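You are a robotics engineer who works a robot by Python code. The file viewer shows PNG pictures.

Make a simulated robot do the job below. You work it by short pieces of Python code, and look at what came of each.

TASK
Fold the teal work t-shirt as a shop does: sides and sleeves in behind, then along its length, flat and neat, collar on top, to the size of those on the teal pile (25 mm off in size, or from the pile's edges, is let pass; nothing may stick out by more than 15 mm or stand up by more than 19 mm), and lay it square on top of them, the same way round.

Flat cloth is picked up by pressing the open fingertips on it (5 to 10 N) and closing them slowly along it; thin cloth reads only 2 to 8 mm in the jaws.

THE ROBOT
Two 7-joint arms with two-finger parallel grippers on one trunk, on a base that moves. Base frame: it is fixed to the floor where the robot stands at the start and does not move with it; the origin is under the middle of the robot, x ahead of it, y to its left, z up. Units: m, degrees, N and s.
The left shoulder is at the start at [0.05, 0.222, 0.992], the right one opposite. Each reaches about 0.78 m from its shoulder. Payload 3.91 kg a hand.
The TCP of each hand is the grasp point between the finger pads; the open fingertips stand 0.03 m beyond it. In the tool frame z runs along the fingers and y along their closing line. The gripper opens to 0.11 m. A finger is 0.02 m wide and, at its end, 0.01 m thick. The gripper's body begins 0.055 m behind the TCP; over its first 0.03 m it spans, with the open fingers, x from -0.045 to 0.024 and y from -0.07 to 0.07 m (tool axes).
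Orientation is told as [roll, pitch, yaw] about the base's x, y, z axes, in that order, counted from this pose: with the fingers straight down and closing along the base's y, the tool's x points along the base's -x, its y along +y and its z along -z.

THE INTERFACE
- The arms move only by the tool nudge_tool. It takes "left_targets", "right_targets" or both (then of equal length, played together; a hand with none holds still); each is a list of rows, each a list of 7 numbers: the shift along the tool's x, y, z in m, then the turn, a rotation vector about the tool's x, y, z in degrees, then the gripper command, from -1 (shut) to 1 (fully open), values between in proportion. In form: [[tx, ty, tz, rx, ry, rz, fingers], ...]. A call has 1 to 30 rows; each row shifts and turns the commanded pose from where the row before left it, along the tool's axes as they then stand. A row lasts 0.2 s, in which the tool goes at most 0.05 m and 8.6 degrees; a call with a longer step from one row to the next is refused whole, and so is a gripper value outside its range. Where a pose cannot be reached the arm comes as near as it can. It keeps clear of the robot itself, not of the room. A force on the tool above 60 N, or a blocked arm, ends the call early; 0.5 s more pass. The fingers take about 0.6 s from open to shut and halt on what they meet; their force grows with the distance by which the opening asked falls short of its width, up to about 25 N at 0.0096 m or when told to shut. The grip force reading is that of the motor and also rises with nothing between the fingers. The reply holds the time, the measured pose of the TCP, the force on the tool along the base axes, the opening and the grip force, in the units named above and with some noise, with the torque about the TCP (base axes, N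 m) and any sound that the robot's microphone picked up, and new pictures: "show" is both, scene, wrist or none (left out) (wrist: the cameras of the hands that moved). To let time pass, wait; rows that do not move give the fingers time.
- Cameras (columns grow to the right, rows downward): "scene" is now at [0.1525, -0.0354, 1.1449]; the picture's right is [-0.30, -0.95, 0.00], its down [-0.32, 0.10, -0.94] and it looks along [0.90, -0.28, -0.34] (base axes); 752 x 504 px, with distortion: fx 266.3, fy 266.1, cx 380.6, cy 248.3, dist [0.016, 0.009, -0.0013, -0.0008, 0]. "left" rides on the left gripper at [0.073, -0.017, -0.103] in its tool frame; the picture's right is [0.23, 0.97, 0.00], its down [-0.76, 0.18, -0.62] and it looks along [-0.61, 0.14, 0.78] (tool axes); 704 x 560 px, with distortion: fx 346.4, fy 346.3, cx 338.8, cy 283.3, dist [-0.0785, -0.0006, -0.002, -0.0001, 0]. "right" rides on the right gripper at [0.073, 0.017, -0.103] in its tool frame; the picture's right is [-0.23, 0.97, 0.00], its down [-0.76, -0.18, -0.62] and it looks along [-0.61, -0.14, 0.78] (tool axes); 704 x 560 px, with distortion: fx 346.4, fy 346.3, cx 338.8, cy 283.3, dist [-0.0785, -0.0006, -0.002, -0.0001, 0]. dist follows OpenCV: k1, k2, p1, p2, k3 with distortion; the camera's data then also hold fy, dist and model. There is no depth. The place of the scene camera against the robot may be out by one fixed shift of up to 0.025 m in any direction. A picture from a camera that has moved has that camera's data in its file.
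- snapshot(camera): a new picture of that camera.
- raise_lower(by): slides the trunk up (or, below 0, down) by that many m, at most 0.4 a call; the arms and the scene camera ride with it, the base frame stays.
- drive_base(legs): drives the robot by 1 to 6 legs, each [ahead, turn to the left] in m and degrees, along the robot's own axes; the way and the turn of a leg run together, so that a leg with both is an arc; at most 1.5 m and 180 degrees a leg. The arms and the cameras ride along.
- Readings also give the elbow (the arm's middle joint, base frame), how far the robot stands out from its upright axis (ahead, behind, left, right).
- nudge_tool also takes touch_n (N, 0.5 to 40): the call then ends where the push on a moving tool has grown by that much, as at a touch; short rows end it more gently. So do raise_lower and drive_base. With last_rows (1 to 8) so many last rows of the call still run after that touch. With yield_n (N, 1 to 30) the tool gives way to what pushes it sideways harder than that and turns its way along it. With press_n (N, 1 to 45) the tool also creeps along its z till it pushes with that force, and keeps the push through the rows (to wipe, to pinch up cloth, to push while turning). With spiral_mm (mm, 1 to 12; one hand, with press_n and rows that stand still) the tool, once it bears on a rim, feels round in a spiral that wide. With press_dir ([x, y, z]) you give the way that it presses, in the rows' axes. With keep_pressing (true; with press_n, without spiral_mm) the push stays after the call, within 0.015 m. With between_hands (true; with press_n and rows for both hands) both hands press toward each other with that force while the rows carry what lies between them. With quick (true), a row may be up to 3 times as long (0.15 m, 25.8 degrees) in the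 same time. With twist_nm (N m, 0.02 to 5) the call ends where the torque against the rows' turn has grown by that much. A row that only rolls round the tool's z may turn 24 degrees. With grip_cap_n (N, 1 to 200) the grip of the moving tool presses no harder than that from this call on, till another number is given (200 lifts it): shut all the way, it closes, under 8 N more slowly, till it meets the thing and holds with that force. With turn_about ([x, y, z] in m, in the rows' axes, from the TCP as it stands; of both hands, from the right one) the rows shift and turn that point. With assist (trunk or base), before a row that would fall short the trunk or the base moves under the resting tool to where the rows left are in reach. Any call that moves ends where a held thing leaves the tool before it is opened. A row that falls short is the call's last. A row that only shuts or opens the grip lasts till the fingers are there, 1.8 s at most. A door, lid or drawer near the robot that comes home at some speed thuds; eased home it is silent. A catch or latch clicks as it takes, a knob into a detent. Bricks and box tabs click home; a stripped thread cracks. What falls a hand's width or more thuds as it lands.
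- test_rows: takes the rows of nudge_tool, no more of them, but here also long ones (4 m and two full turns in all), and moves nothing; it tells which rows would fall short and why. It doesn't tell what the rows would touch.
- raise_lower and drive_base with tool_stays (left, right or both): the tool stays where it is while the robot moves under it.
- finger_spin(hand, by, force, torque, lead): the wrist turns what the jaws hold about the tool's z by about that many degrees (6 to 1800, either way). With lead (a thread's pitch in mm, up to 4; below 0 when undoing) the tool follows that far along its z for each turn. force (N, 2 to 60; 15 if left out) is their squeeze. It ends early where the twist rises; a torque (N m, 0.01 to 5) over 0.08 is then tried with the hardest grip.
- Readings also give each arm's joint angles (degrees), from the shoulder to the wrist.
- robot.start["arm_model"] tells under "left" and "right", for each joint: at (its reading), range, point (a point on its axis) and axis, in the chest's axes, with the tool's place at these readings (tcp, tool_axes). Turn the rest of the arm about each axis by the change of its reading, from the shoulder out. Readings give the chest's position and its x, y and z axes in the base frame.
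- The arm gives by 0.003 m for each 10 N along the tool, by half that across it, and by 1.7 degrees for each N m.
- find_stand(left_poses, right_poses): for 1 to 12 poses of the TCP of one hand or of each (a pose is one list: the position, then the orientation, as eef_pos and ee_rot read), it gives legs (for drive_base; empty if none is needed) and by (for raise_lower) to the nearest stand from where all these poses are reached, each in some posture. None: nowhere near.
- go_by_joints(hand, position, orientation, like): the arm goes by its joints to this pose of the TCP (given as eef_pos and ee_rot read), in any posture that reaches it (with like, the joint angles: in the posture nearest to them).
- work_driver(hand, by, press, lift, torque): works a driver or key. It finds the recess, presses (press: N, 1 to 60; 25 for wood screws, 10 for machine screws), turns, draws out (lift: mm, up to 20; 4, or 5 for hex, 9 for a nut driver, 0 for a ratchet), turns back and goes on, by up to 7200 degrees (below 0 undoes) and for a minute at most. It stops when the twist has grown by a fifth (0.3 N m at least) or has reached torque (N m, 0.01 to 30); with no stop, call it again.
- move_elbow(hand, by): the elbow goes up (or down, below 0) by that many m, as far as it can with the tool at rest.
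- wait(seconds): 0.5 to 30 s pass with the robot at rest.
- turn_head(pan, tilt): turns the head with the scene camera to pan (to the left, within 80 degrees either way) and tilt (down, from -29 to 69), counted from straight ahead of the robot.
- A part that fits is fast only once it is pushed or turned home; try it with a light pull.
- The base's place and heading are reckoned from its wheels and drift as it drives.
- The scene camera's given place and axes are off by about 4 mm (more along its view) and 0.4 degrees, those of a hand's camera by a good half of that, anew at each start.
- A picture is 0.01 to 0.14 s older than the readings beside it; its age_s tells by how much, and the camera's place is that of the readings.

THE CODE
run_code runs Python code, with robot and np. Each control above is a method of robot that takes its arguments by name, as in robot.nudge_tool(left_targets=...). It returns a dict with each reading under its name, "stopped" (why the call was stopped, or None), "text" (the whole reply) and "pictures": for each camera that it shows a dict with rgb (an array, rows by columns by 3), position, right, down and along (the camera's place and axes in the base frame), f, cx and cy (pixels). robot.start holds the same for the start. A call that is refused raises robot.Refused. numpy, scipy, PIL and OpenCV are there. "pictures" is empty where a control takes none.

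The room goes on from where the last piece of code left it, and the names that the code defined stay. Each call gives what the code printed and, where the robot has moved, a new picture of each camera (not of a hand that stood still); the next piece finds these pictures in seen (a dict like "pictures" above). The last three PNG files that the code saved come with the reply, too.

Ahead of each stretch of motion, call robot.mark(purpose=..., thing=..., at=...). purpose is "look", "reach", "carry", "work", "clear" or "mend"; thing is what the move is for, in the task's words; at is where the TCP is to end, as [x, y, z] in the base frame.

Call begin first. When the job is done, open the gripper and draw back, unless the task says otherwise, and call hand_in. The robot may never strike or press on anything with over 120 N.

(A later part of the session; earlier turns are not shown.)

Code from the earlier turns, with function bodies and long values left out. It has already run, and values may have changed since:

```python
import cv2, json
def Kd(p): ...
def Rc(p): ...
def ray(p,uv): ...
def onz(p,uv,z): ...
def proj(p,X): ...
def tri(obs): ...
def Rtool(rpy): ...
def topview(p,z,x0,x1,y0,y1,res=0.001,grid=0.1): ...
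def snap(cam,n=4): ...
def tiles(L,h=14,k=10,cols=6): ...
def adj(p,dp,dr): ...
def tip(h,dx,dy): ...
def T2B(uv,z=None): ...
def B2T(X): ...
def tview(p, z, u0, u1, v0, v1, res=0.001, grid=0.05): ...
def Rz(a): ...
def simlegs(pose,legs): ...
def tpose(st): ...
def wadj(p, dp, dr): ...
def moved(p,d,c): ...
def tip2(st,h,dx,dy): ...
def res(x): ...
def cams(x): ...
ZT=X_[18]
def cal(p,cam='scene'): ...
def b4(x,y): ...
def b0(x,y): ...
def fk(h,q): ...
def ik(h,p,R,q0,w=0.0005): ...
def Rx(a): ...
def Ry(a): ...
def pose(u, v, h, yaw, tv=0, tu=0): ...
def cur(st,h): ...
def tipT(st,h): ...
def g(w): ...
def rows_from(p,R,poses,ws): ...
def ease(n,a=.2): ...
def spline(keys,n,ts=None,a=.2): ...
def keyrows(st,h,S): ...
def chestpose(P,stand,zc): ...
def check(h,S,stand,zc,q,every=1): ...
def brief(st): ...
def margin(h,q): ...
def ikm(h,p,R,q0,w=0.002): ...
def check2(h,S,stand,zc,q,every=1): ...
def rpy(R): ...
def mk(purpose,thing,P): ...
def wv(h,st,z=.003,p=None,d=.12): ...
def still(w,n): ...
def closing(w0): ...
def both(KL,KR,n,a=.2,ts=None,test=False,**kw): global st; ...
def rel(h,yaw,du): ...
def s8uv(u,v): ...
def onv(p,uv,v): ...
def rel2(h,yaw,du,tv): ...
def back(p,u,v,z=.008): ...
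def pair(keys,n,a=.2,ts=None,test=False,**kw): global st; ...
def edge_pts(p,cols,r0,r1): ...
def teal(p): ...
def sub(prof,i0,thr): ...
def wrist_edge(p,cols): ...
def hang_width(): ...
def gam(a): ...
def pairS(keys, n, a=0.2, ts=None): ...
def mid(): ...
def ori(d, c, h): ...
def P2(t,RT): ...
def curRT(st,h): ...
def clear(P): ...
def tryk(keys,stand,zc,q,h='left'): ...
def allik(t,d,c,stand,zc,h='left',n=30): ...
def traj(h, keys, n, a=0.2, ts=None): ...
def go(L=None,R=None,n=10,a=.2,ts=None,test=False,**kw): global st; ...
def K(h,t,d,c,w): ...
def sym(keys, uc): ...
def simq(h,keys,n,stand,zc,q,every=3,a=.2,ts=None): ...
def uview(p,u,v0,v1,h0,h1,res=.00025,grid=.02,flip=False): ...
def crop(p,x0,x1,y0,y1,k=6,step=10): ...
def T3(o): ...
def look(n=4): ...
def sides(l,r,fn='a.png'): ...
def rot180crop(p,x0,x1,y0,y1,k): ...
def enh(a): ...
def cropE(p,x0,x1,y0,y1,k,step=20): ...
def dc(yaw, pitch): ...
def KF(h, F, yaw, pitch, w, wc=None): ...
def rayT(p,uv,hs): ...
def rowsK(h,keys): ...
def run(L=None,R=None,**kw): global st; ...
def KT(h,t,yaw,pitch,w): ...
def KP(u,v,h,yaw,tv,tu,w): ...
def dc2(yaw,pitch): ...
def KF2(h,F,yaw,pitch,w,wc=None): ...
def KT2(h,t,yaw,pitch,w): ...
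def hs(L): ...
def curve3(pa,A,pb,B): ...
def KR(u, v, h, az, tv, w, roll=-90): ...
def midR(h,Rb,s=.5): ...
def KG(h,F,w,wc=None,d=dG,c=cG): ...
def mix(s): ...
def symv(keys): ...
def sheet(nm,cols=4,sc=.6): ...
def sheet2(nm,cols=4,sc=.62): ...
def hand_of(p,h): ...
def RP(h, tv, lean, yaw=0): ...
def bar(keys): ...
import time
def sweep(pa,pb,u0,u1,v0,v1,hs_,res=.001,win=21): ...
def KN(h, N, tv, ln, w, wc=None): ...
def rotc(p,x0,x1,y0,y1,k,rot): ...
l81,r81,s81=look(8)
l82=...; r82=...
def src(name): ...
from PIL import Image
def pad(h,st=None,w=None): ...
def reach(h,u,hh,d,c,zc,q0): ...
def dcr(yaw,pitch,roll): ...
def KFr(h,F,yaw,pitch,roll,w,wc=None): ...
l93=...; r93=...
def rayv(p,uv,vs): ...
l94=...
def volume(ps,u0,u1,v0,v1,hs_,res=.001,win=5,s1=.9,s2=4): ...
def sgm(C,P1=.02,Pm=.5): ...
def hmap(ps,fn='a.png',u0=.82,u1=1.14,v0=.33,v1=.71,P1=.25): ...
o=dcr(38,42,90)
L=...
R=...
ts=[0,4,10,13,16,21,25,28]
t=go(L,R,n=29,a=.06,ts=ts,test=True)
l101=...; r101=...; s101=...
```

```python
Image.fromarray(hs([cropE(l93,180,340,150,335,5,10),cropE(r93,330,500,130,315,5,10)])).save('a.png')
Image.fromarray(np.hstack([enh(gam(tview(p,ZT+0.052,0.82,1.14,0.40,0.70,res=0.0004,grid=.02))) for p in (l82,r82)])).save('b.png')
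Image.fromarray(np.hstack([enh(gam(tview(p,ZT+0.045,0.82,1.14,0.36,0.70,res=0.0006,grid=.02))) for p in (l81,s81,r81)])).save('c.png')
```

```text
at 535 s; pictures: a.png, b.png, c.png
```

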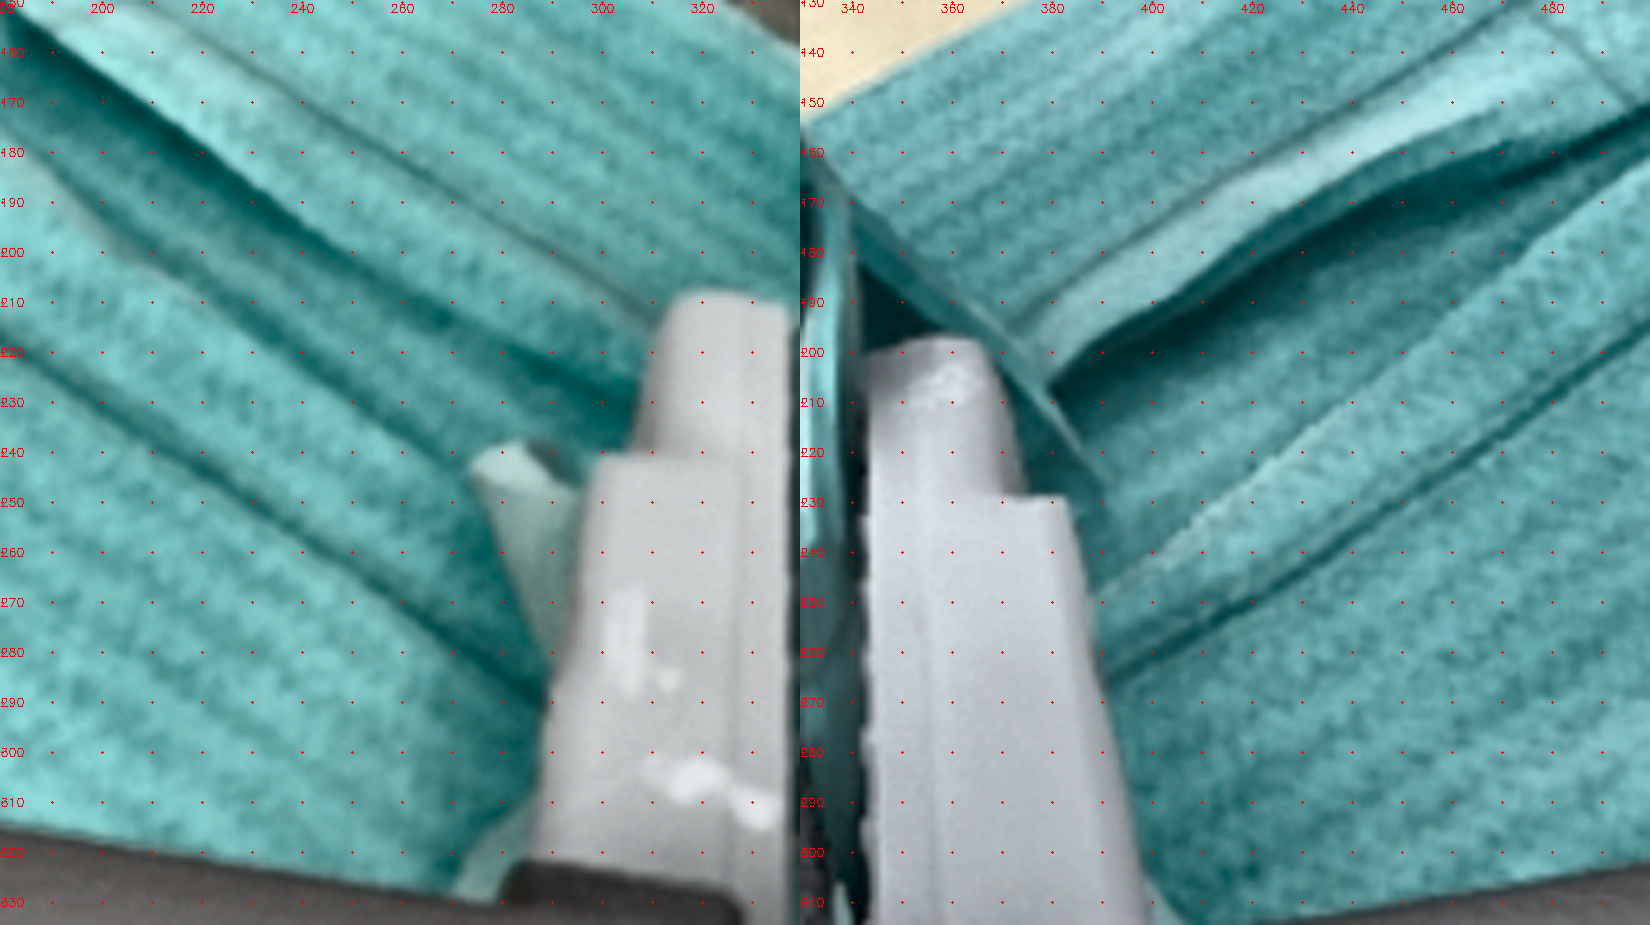

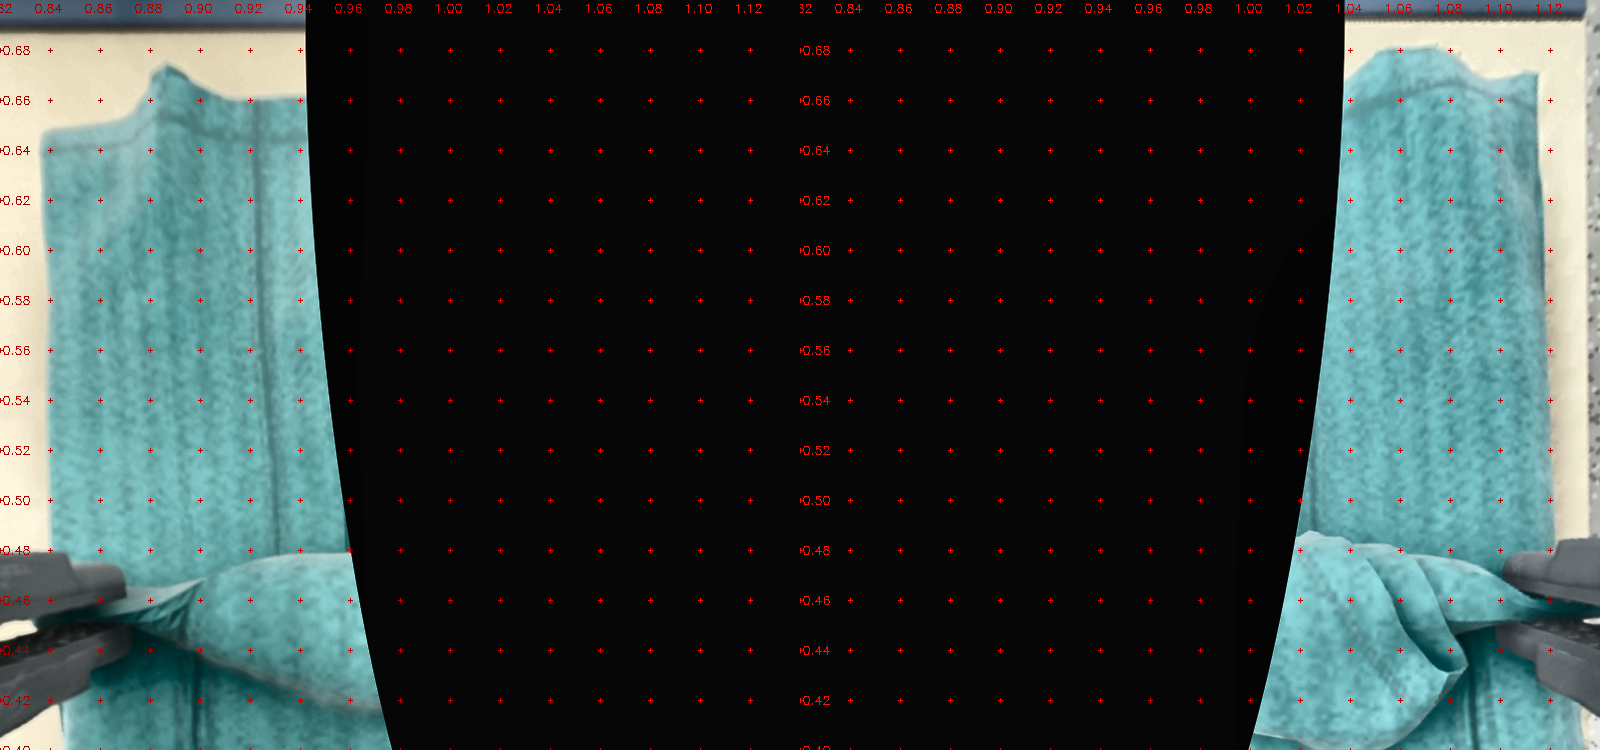

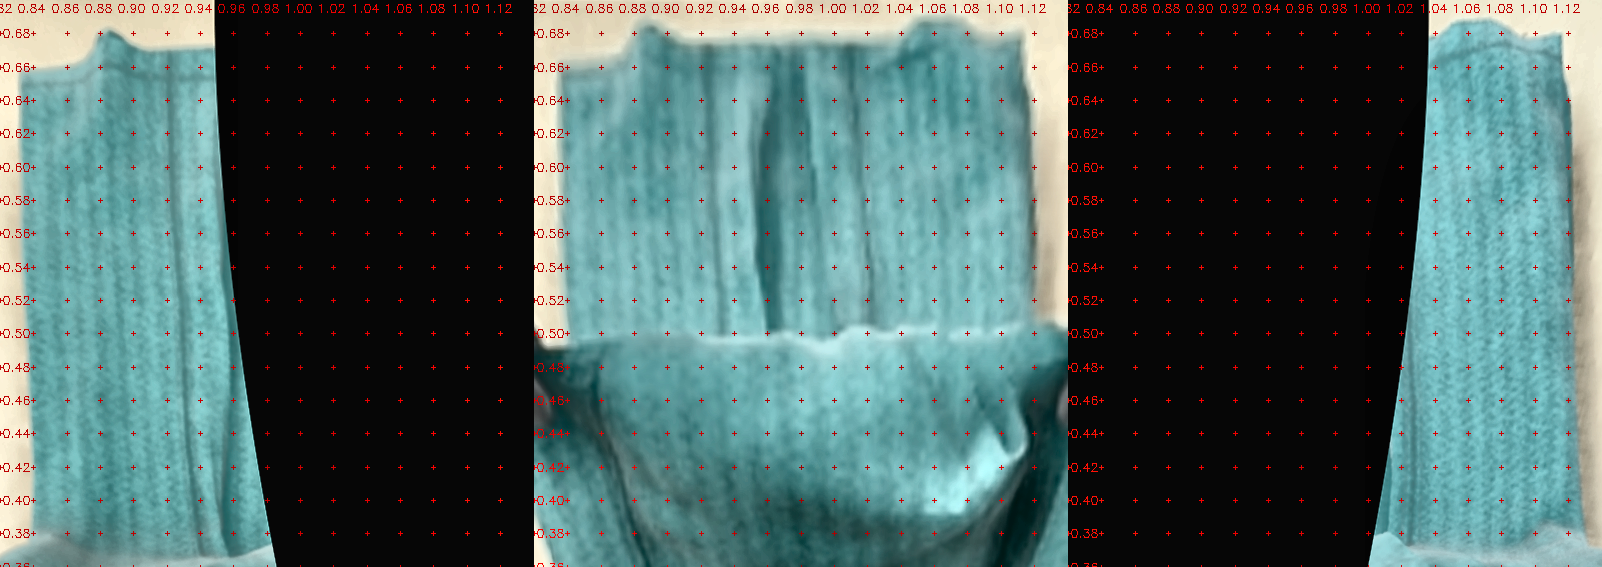

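```python
print('cuff',T3([(l93,(275,242)),(r93,(391,232))]),rayT(l93,(275,242),[.055,.07,.09,.12]).tolist())
print('left edge l/r'); curve3(l101,[(226,180),(236,195),(248,214),(262,238),(275,265),(292,298)],r101,[(200,47),(190,45),(175,47),(155,60),(140,73),(130,95),(118,118),(100,140),(72,170)])
print('right edge l/r'); curve3(r101,[(458,174),(440,184),(420,194),(402,207),(392,222),(386,245),(383,275)],l101,[(470,53),(490,49),(505,47),(520,52),(535,63),(548,82),(560,110),(582,135),(610,182)])
print('right edge r/s'); curve3(r101,[(460,174),(440,186),(420,197),(402,209),(394,222),(388,245),(384,275)],s101,[(425,137),(425,133),(423,132),(422.5,137),(424,142),(428,149),(429.5,156),(429,170),(428,190)])
Image.fromarray(cropE(s101,290,440,120,190,10,10)).save('c.png')
Image.fromarray(hs([cropE(r93,300,420,130,260,8,10),cropE(l94,200,320,230,350,8,10)])).save('a.png')
```

```text
cuff (array([0.9699, 0.5195, 0.0316]), [0.0026, 0.0026]) [[0.9558, 0.5159, 0.055], [0.9466, 0.512, 0.07], [0.9343, 0.5066, 0.09], [0.9159, 0.4986, 0.12]]
left edge l/r
[226. 180.] [0.8404 0.6636 0.0546] [0.0, 0.0]
[236. 195.] [0.8393 0.6479 0.0601] [0.0001, 0.0001]
[248. 214.] [0.8381 0.6309 0.0634] [0.0, 0.0]
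[262. 238.] [0.8369 0.6128 0.0627] [0.0001, 0.0001]
[275. 265.] [0.8349 0.5948 0.0565] [0.0001, 0.0001]
[292. 298.] [0.8327 0.5714 0.051 ] [0.0002, 0.0002]
right edge l/r
[458. 174.] [1.1209 0.6757 0.042 ] [0.0, 0.0]
[440. 184.] [1.1198 0.6492 0.0684] [0.0001, 0.0001]
[420. 194.] [1.115  0.6331 0.077 ] [0.0, 0.0]
[402. 207.] [1.1115 0.6191 0.0809] [0.0001, 0.0001]
[392. 222.] [1.1115 0.6085 0.0797] [0.0001, 0.0001]
[386. 245.] [1.1153 0.5962 0.0745] [0.0001, 0.0001]
[383. 275.] [1.1223 0.5815 0.0652] [0.0001, 0.0001]
right edge r/s
[460. 174.] [1.1255 0.6649 0.0621] [0.0, 0.0]
[440. 186.] [1.1212 0.6462 0.0718] [0.0, 0.0]
[420. 197.] [1.1169 0.6298 0.0806] [0.0, 0.0]
[402. 209.] [1.1141 0.6151 0.088 ] [0.0, 0.0]
[394. 222.] [1.1155 0.6051 0.0914] [0.0, 0.0]
[388. 245.] [1.1157 0.5973 0.0725] [0.0001, 0.0001]
[384. 275.] [1.1229 0.5818 0.0659] [0.0001, 0.0001]
at 535 s; pictures: c.png, a.png
```

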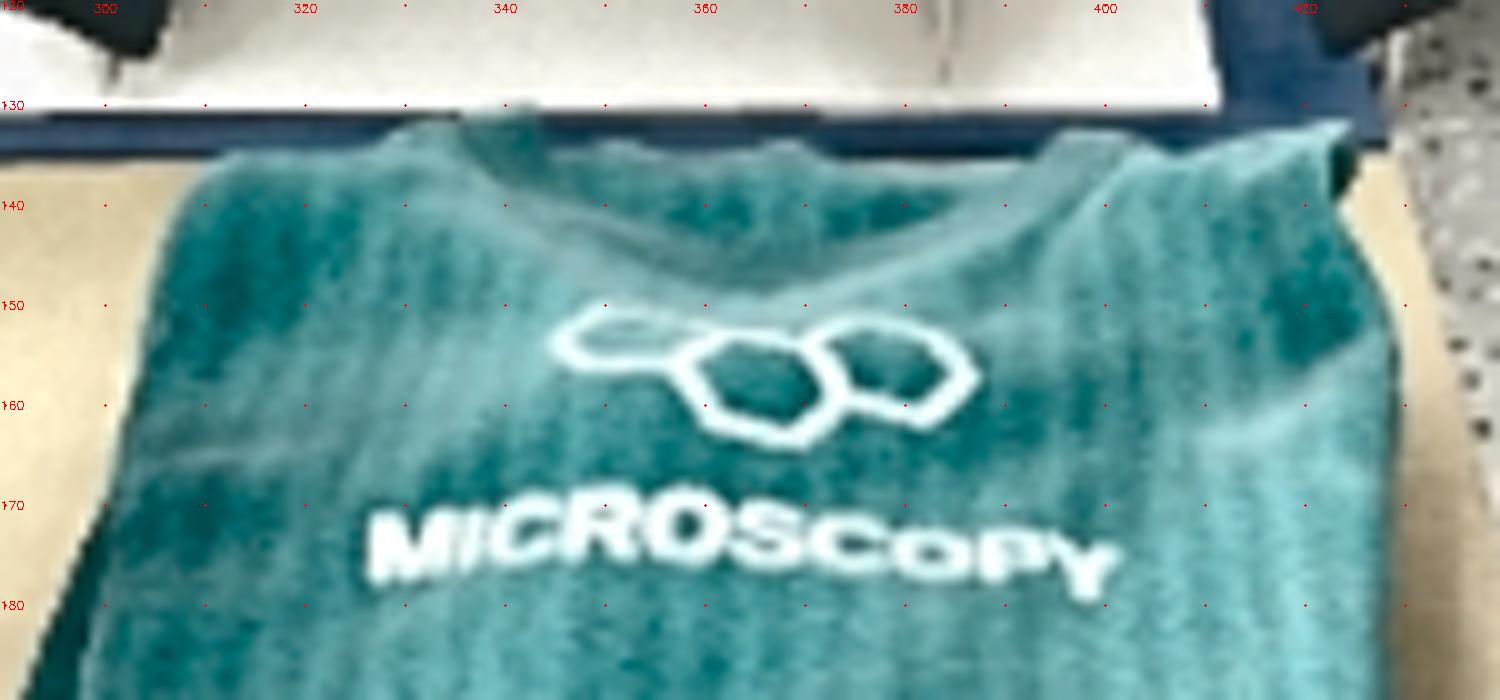

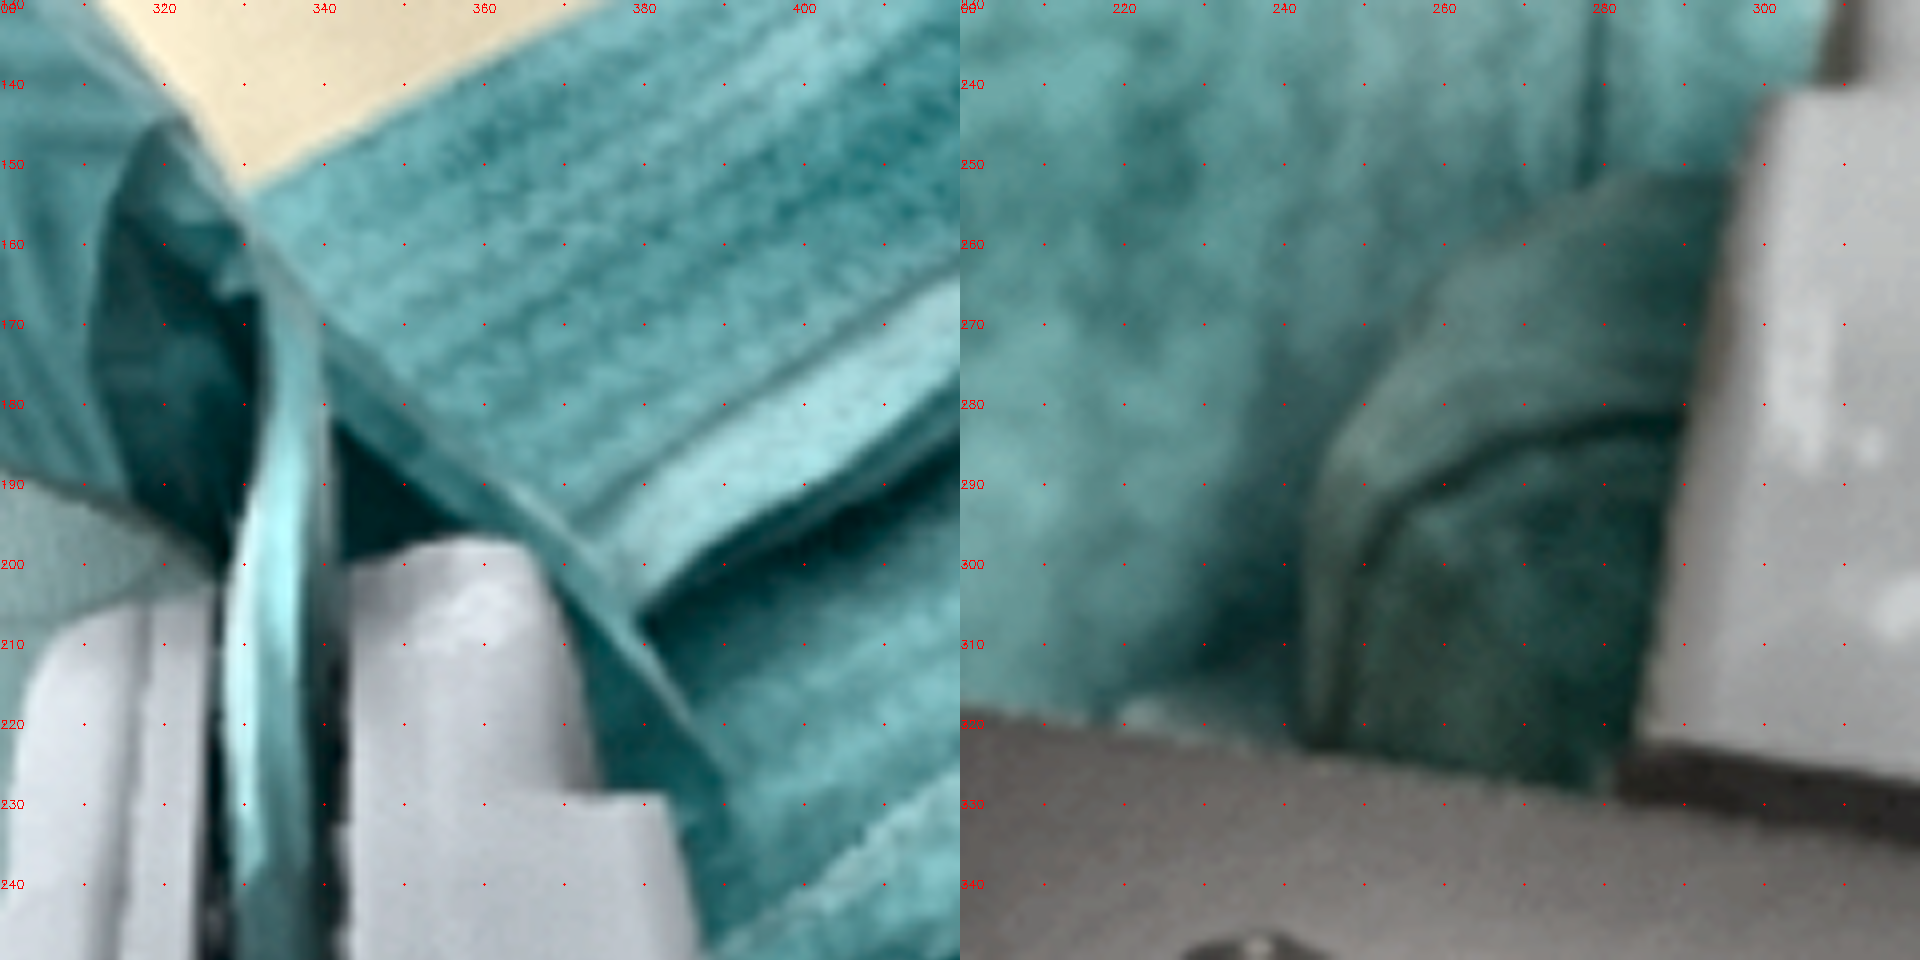

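```python
o=dcr(38,42,90); oR=dcr(52,36,90)
L=[K('left',(.94,.548,.115),*o,0),K('left',(.969,.541,.088),*o,0),K('left',(.970,.541,.066),*o,0),K('left',(.970,.541,.056),*o,0)]
R=[K('right',(1.097,.606,.118),*oR,0),K('right',(1.097,.619,.093),*oR,0),K('right',(1.103,.626,.068),*oR,0),K('right',(1.106,.631,.058),*oR,0)]
ts=[0,6,10,14,18]
t=go(L,R,n=18,a=.15,ts=ts,test=True); print(t)
if 'every row' in t:
    mk('work','ridge and right shoulder of the teal work t-shirt (press flat)',P2(*L[-1][:2]))
    go(L,R,n=18,a=.15,ts=ts)
    l102,r102,s102=look(6)
    Image.fromarray(cropE(s102,260,470,95,255,7,20)).save('b.png')
```

```text
left_targets max step 0.019 1.8
right_targets max step 0.009 1.1
every row is in reach
t 539.1 stopped None stand [ 0.9941 -0.1339 89.1803] chest z 1.1008
left tip [0.9705 0.5405 0.0598] F [-2.0916 -2.6972  7.5   ] w 0.0 19.3 [75.0, 20.9, -80.7, 57.2, -85.4, 39.6, -25.0]
right tip [1.1051 0.6299 0.0586] F [1.1275 1.2723 1.1   ] w 0.0 17.8 [75.0, 2.8, -43.0, 10.0, -94.1, 42.3, -57.1]
["left joints allow a turn about the tool's z of: [140.0, -200.0]", "right joints allow a turn about the tool's z of: [230.0, -120.0]"]
at 539 s; pictures: scene, right, left, b.png
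```

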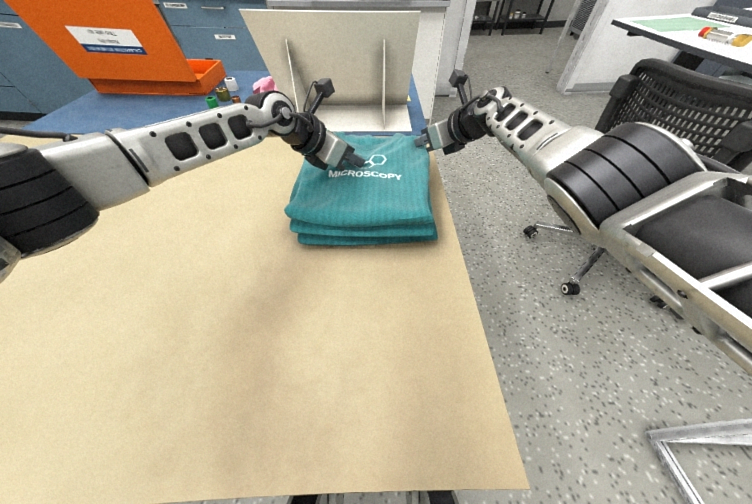

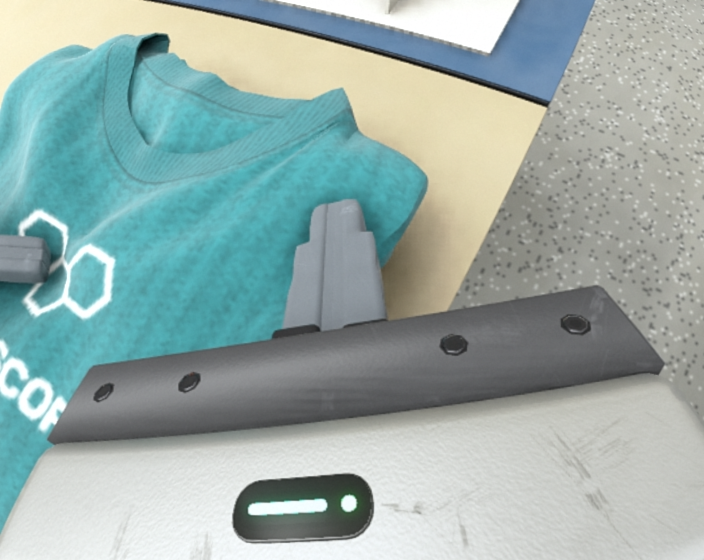

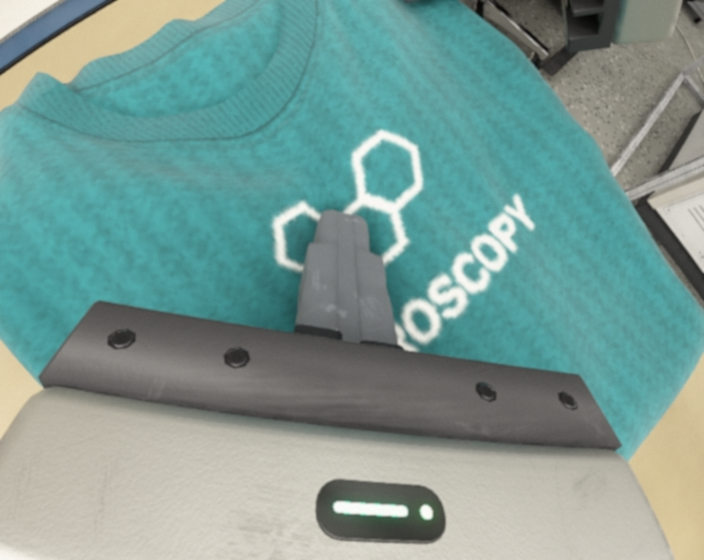

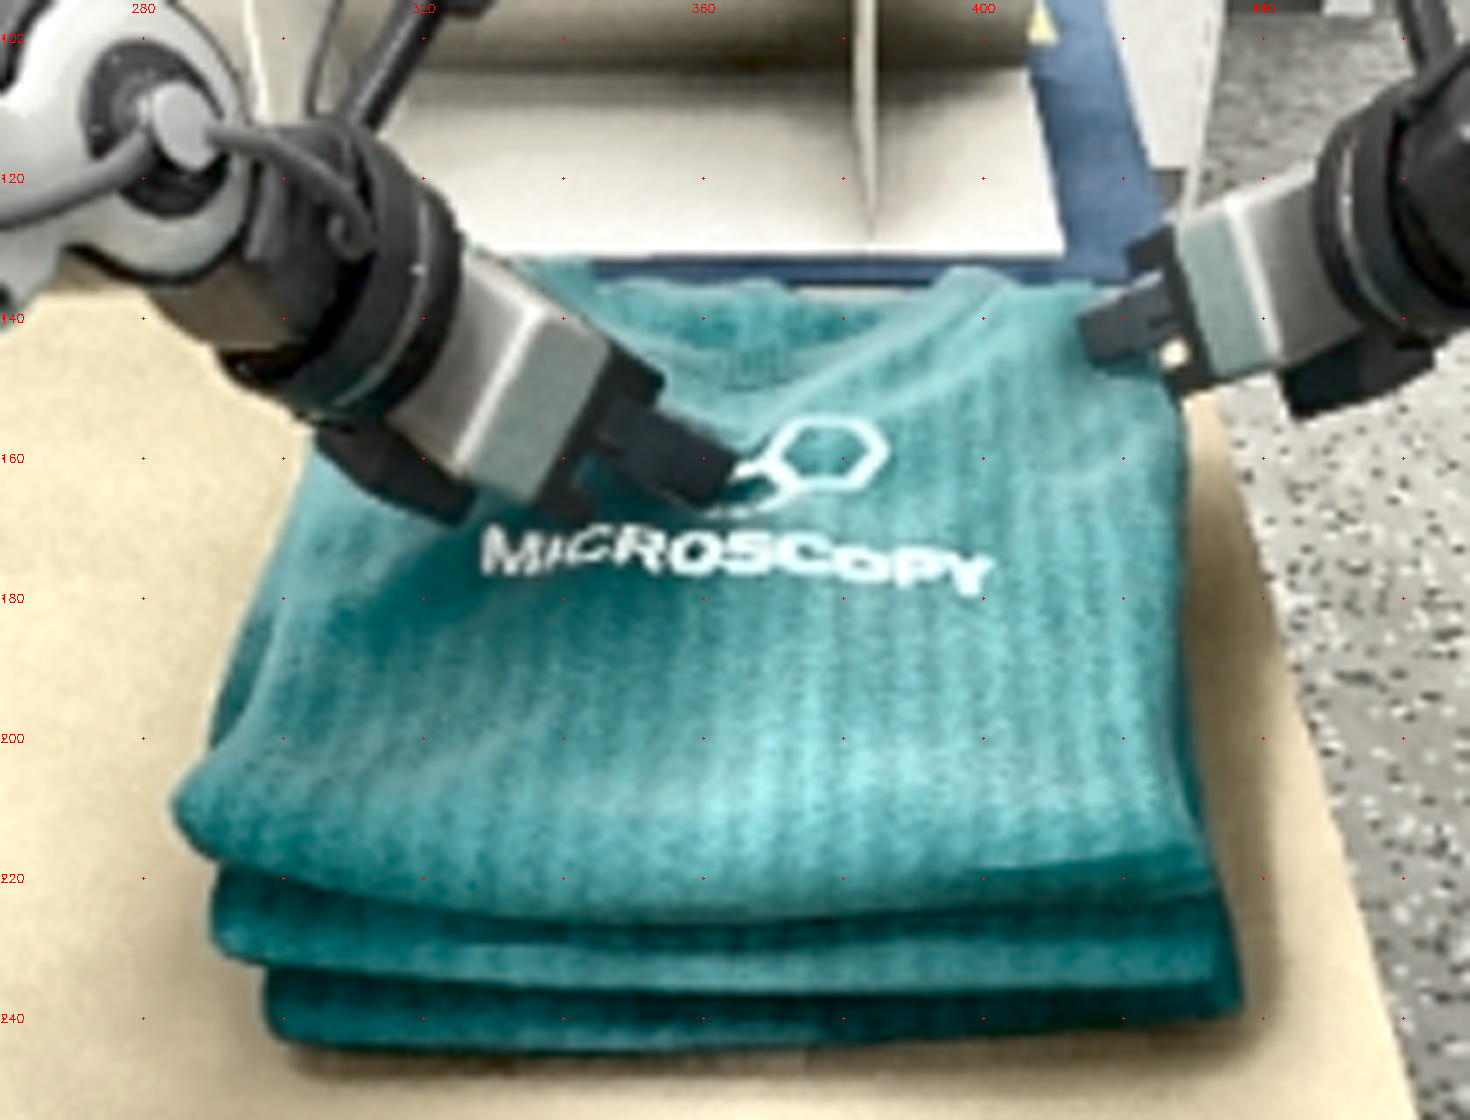

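```python
o=dcr(38,42,90); oR=dcr(52,36,90)
L=[K('left',(.970,.541,.055),*o,0),K('left',(.969,.541,.08),*o,0),K('left',(.94,.54,.125),*o,0),K('left',(.885,.535,.15),*o,0)]
R=[K('right',(1.107,.632,.053),*oR,0),K('right',(1.107,.63,.075),*oR,0),K('right',(1.112,.605,.12),*dcr(48,37,90),0),K('right',(1.125,.555,.155),*dcr(40,37,90),0)]
ts=[0,3,7,11,16]
t=go(L,R,n=16,a=.15,ts=ts,test=True); print(t)
if 'every row' in t:
    mk('clear','teal work t-shirt',P2(*L[-1][:2]))
    go(L,R,n=16,a=.15,ts=ts)
    time.sleep(1)
    l103,r103,s103=look(10)
    H103,c103=hmap([l103,s103,r103],P1=.5)
    Image.fromarray(cropE(s103,260,470,95,255,7,20)).save('b.png')
```

```text
left_targets max step 0.018 0.2
right_targets max step 0.017 1.8
right hand would fall short: row 2 (row 2: the arm is stretched; short by 0.003 m and 0.0 degrees; another posture of the arm reaches the last pose; with assist the robot looks for a place from which the rows are in reach)
at 539 s; pictures: scene
```

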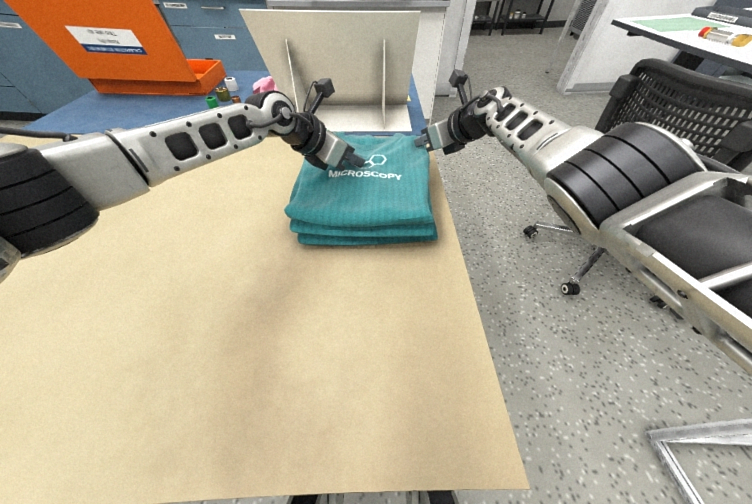

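```python
oR=dcr(56,35,90)
R=[K('right',(1.107,.630,.053),*oR,0),K('right',(1.107,.628,.075),*oR,0),K('right',(1.112,.60,.12),*dcr(48,37,90),0),K('right',(1.125,.555,.155),*dcr(40,37,90),0)]
t=go(L,R,n=16,a=.15,ts=ts,test=True); print(t)
if 'every row' in t:
    mk('clear','teal work t-shirt',P2(*L[-1][:2]))
    go(L,R,n=16,a=.15,ts=ts)
    time.sleep(1)
    l103,r103,s103=look(10)
    H103,c103=hmap([l103,s103,r103],P1=.5)
    Image.fromarray(cropE(s103,260,470,95,255,7,20)).save('b.png')
```

```text
left_targets max step 0.018 0.2
right_targets max step 0.017 2.4
every row is in reach
t 542.8 stopped None stand [ 0.9941 -0.1339 89.1803] chest z 1.1003
left tip [0.8851 0.5352 0.147 ] F [-1.3846 -1.1545  0.1   ] w 0.0 19.5 [82.3, 33.1, -76.4, 64.6, -80.2, 52.1, -27.1]
right tip [1.1255 0.5558 0.1539] F [ 1.4142 -0.6481  1.    ] w 0.0 17.9 [71.2, 27.7, -51.9, 58.3, -92.8, 58.6, -34.2]
["left joints allow a turn about the tool's z of: [140.0, -200.0]", "right joints allow a turn about the tool's z of: [200.0, -130.0]"]
at 543 s; pictures: scene, right, left, a.png, b.png
```

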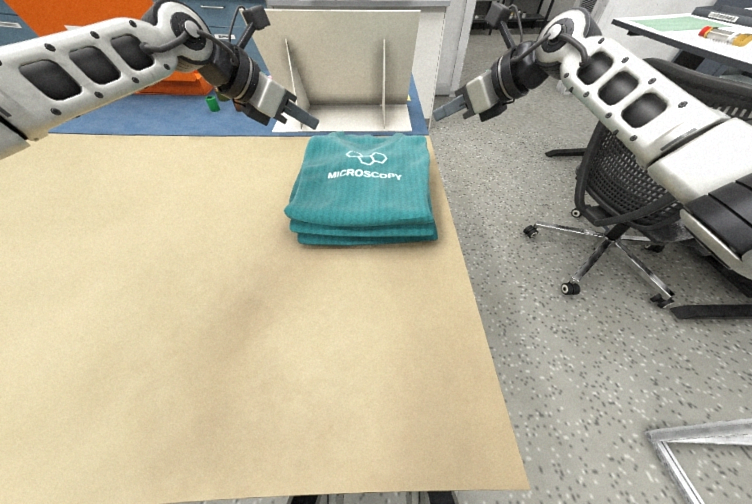

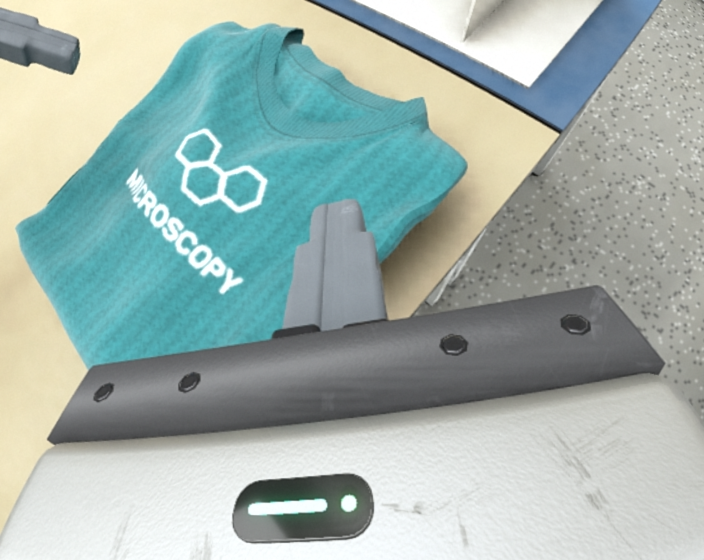

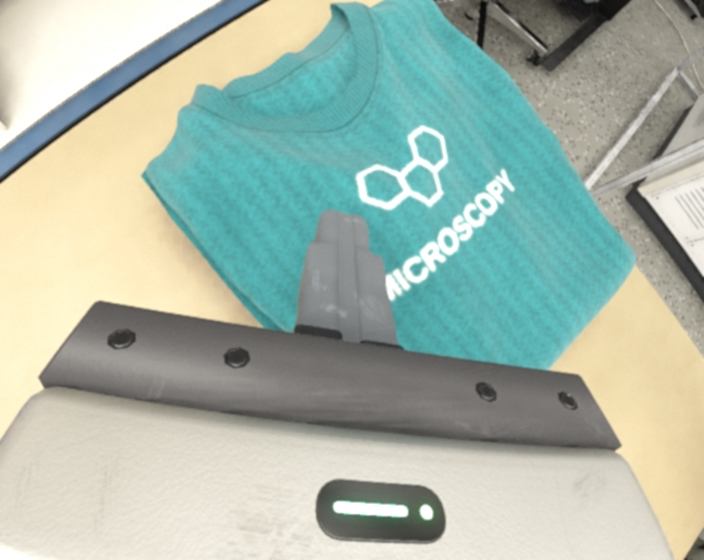

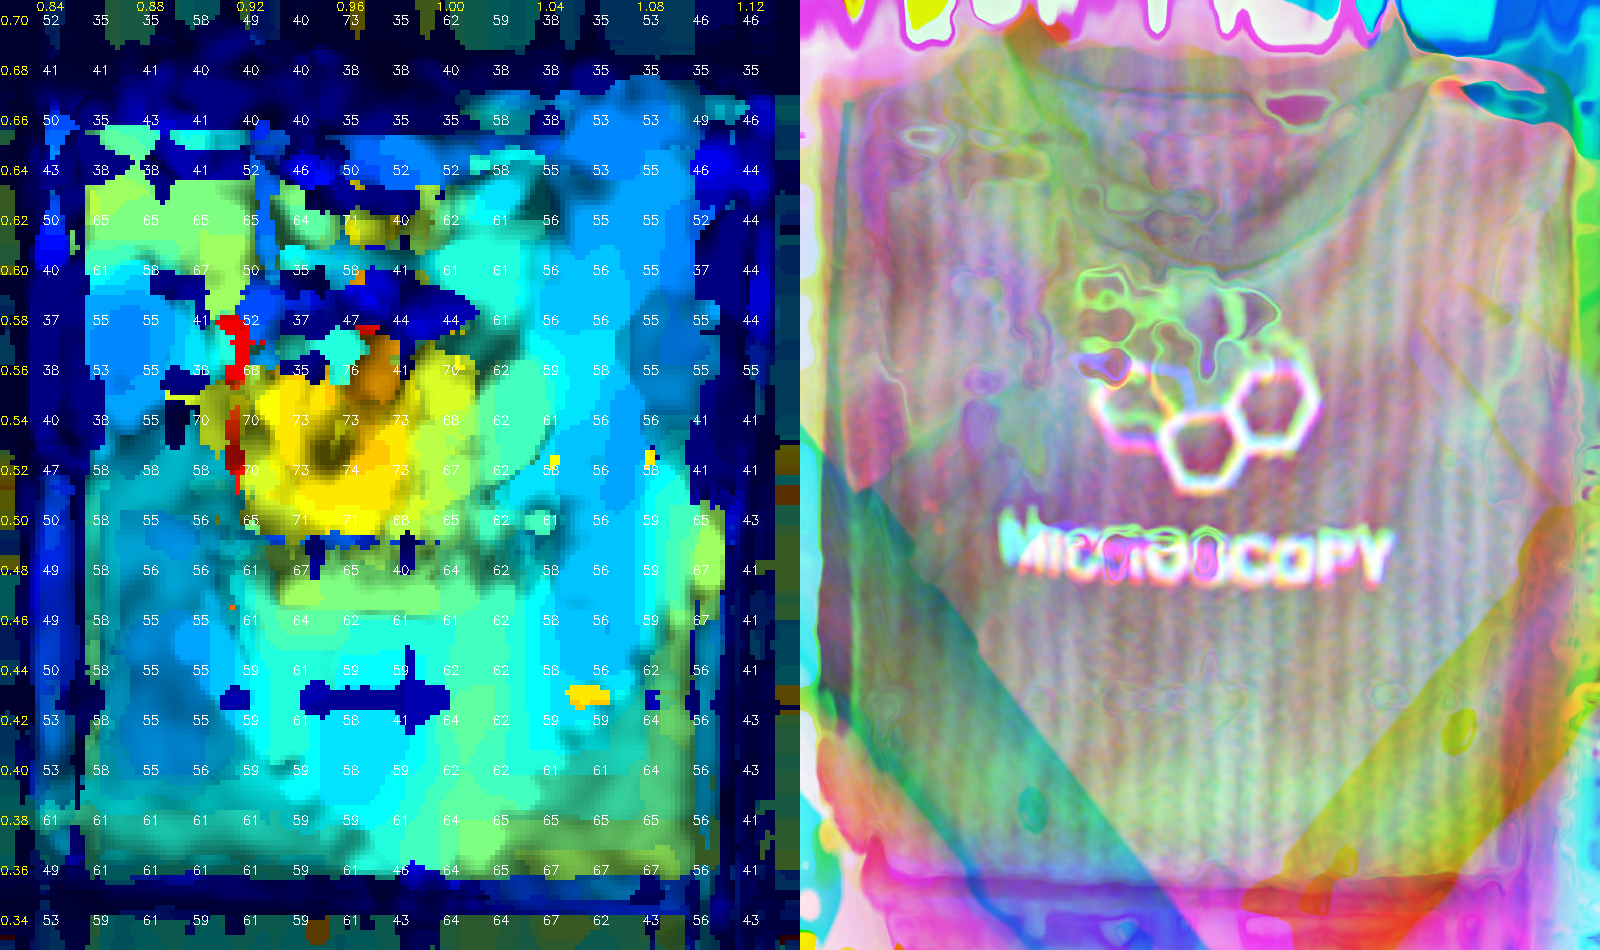

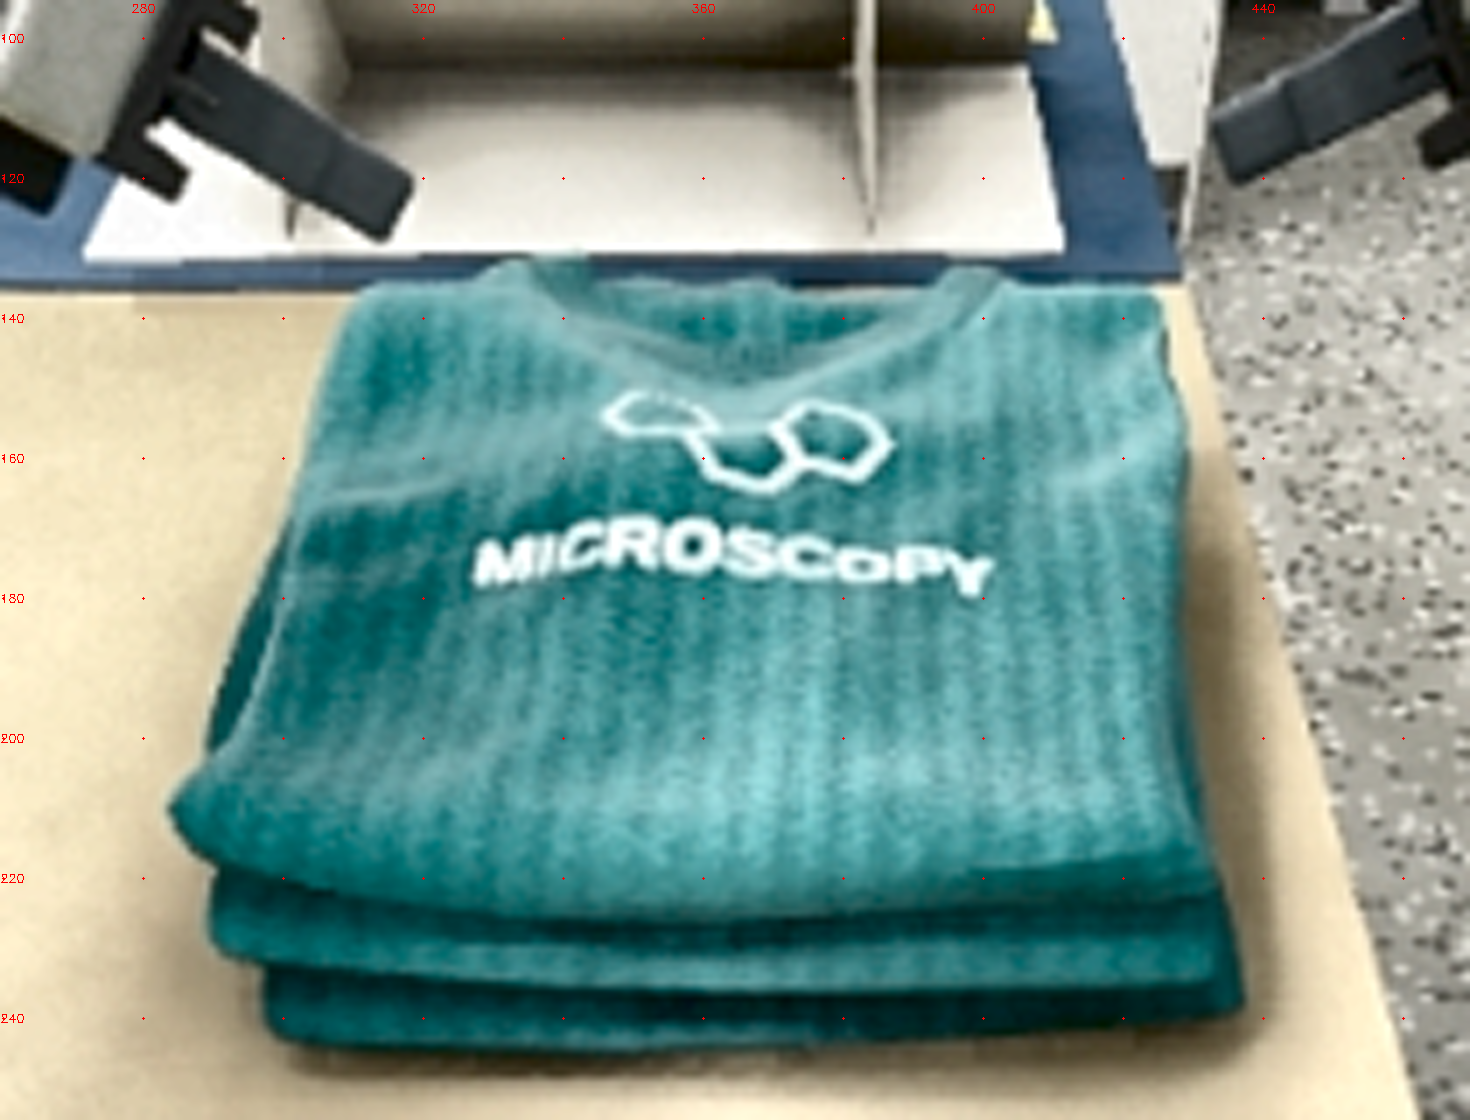

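```python
from scipy.ndimage import median_filter
U0,U1,V0,V1=.82,1.14,.33,.71
def prepimg(p):
    a=p['rgb'].astype(np.float32); t=(np.minimum(a[...,1],a[...,2])-a[...,0])/(a.sum(2)/3+10)
    m=(t>.22).astype(np.uint8); m=cv2.morphologyEx(m,cv2.MORPH_CLOSE,np.ones((9,9),np.uint8))
    return np.log(a[...,1]+8),cv2.erode(m,np.ones((3,3),np.uint8)).astype(np.float32)
def refine(ps,H,its=((.009,8,10),(.006,6,7),(.004,5,5),(.003,4,4),(.003,4,4)),res=.001):
    us=np.arange(U0,U1-1e-9,res); vs=np.arange(V1,V0+1e-9,-res); U,V=np.meshgrid(us,vs); XY=T2B(np.c_[U.ravel(),V.ravel()])
    H=cv2.resize(H.astype(np.float32),(len(us),len(vs))); I=[prepimg(p) for p in ps]; G=lambda x,s:cv2.GaussianBlur(x,(0,0),s)
    for rng,win,sm in its:
        ds=np.linspace(-rng,rng,13); C=[]
        for d in ds:
            X=np.c_[XY,ZT+H.ravel()+d]; A=[]
            for p,(im,m) in zip(ps,I):
                uv=proj(p,X).astype(np.float32); x,y=uv[:,0].reshape(U.shape),uv[:,1].reshape(U.shape)
                a=cv2.remap(im,x,y,cv2.INTER_CUBIC); mm=cv2.remap(m,x,y,cv2.INTER_LINEAR)
                a=(G(a*mm,1.)/(G(mm,1.)+1e-3)-G(a*mm,3.5)/(G(mm,3.5)+1e-3)); a=a/np.sqrt(G(a*a*mm,4)+1e-5)
                A.append((a*mm,mm))
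            C.append(sum(G(A[i][0]*A[j][0],win) for i in range(len(ps)) for j in range(i)))
        C=np.array(C); w=np.exp((C-C.max(0))*25); D=((w*ds[:,None,None]).sum(0)/w.sum(0)).astype(np.float32)
        cf=np.clip(C.max(0),0,None).astype(np.float32); ww=cf**2+1e-4
        H=G((H+D)*ww,sm)/G(ww,sm)
    return H,cf
def showH(H,cf,ps,fn='a.png'):
    col=cv2.applyColorMap(np.clip((H-.04)/.045*255,0,255).astype(np.uint8),cv2.COLORMAP_JET)[...,::-1]
    col=(col*np.clip(.3+cf*2,.3,1)[...,None]).astype(np.uint8); col=np.ascontiguousarray(cv2.resize(col,None,fx=2.5,fy=2.5))
    for v in np.arange(.34,V1,.02):
        for u in np.arange(.84,U1-.005,.02):
            i,j=int((V1-v)/.001),int((u-U0)/.001); cv2.putText(col,'%d'%round(H[i,j]*1000),(int(j*2.5)-8,int(i*2.5)+4),0,.42,(0,0,0) if cf[i,j]>.2 and .055<H[i,j]<.075 else (255,255,255),1)
        cv2.putText(col,'%.2f'%v,(0,int(i*2.5)+4),0,.4,(255,255,0),1)
    for u in np.arange(.84,U1,.04): cv2.putText(col,'%.2f'%u,(int((u-U0)/.0004)-14,10),0,.4,(255,255,0),1)
    Hs=cv2.resize(H,(col.shape[1],col.shape[0])); U,V=np.meshgrid(U0+np.arange(col.shape[1])*.0004,V1-np.arange(col.shape[0])*.0004); X=T2B(np.c_[U.ravel(),V.ravel()],ZT+Hs.ravel()); o=[]
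    for p in ps:
        uv=proj(p,X).astype(np.float32); o.append(enh(gam(cv2.remap(p['rgb'],uv[:,0].reshape(U.shape),uv[:,1].reshape(U.shape),cv2.INTER_CUBIC)))[...,1])
    Image.fromarray(np.hstack([col,np.dstack((o*3)[:3])])).save(fn)
us_=np.arange(U0,U1-1e-9,.001); vs_=np.arange(V1,V0+1e-9,-.001); UU,VV=np.meshgrid(us_,vs_)
Hinit=.059+.015*np.exp(-((UU-.96)/.055)**2-((VV-.54)/.055)**2)-.015*np.clip((VV-.63)/.06,0,1)
Hr103,cf103=refine([l103,s103,r103],Hinit); showH(Hr103,cf103,[l103,s103,r103])
Hr101,cf101=refine([l101,s101,r101],Hinit); showH(Hr101,cf101,[l101,s101,r101],'b.png')
inn=(UU>.85)&(UU<1.10)&(VV>.37)&(VV<.66)
for H in (Hr101,Hr103): print(np.median(H[inn]).round(4),H[inn].max().round(4))
```

```text
0.06 0.0781
0.0595 0.0779
at 543 s; pictures: a.png, b.png
```

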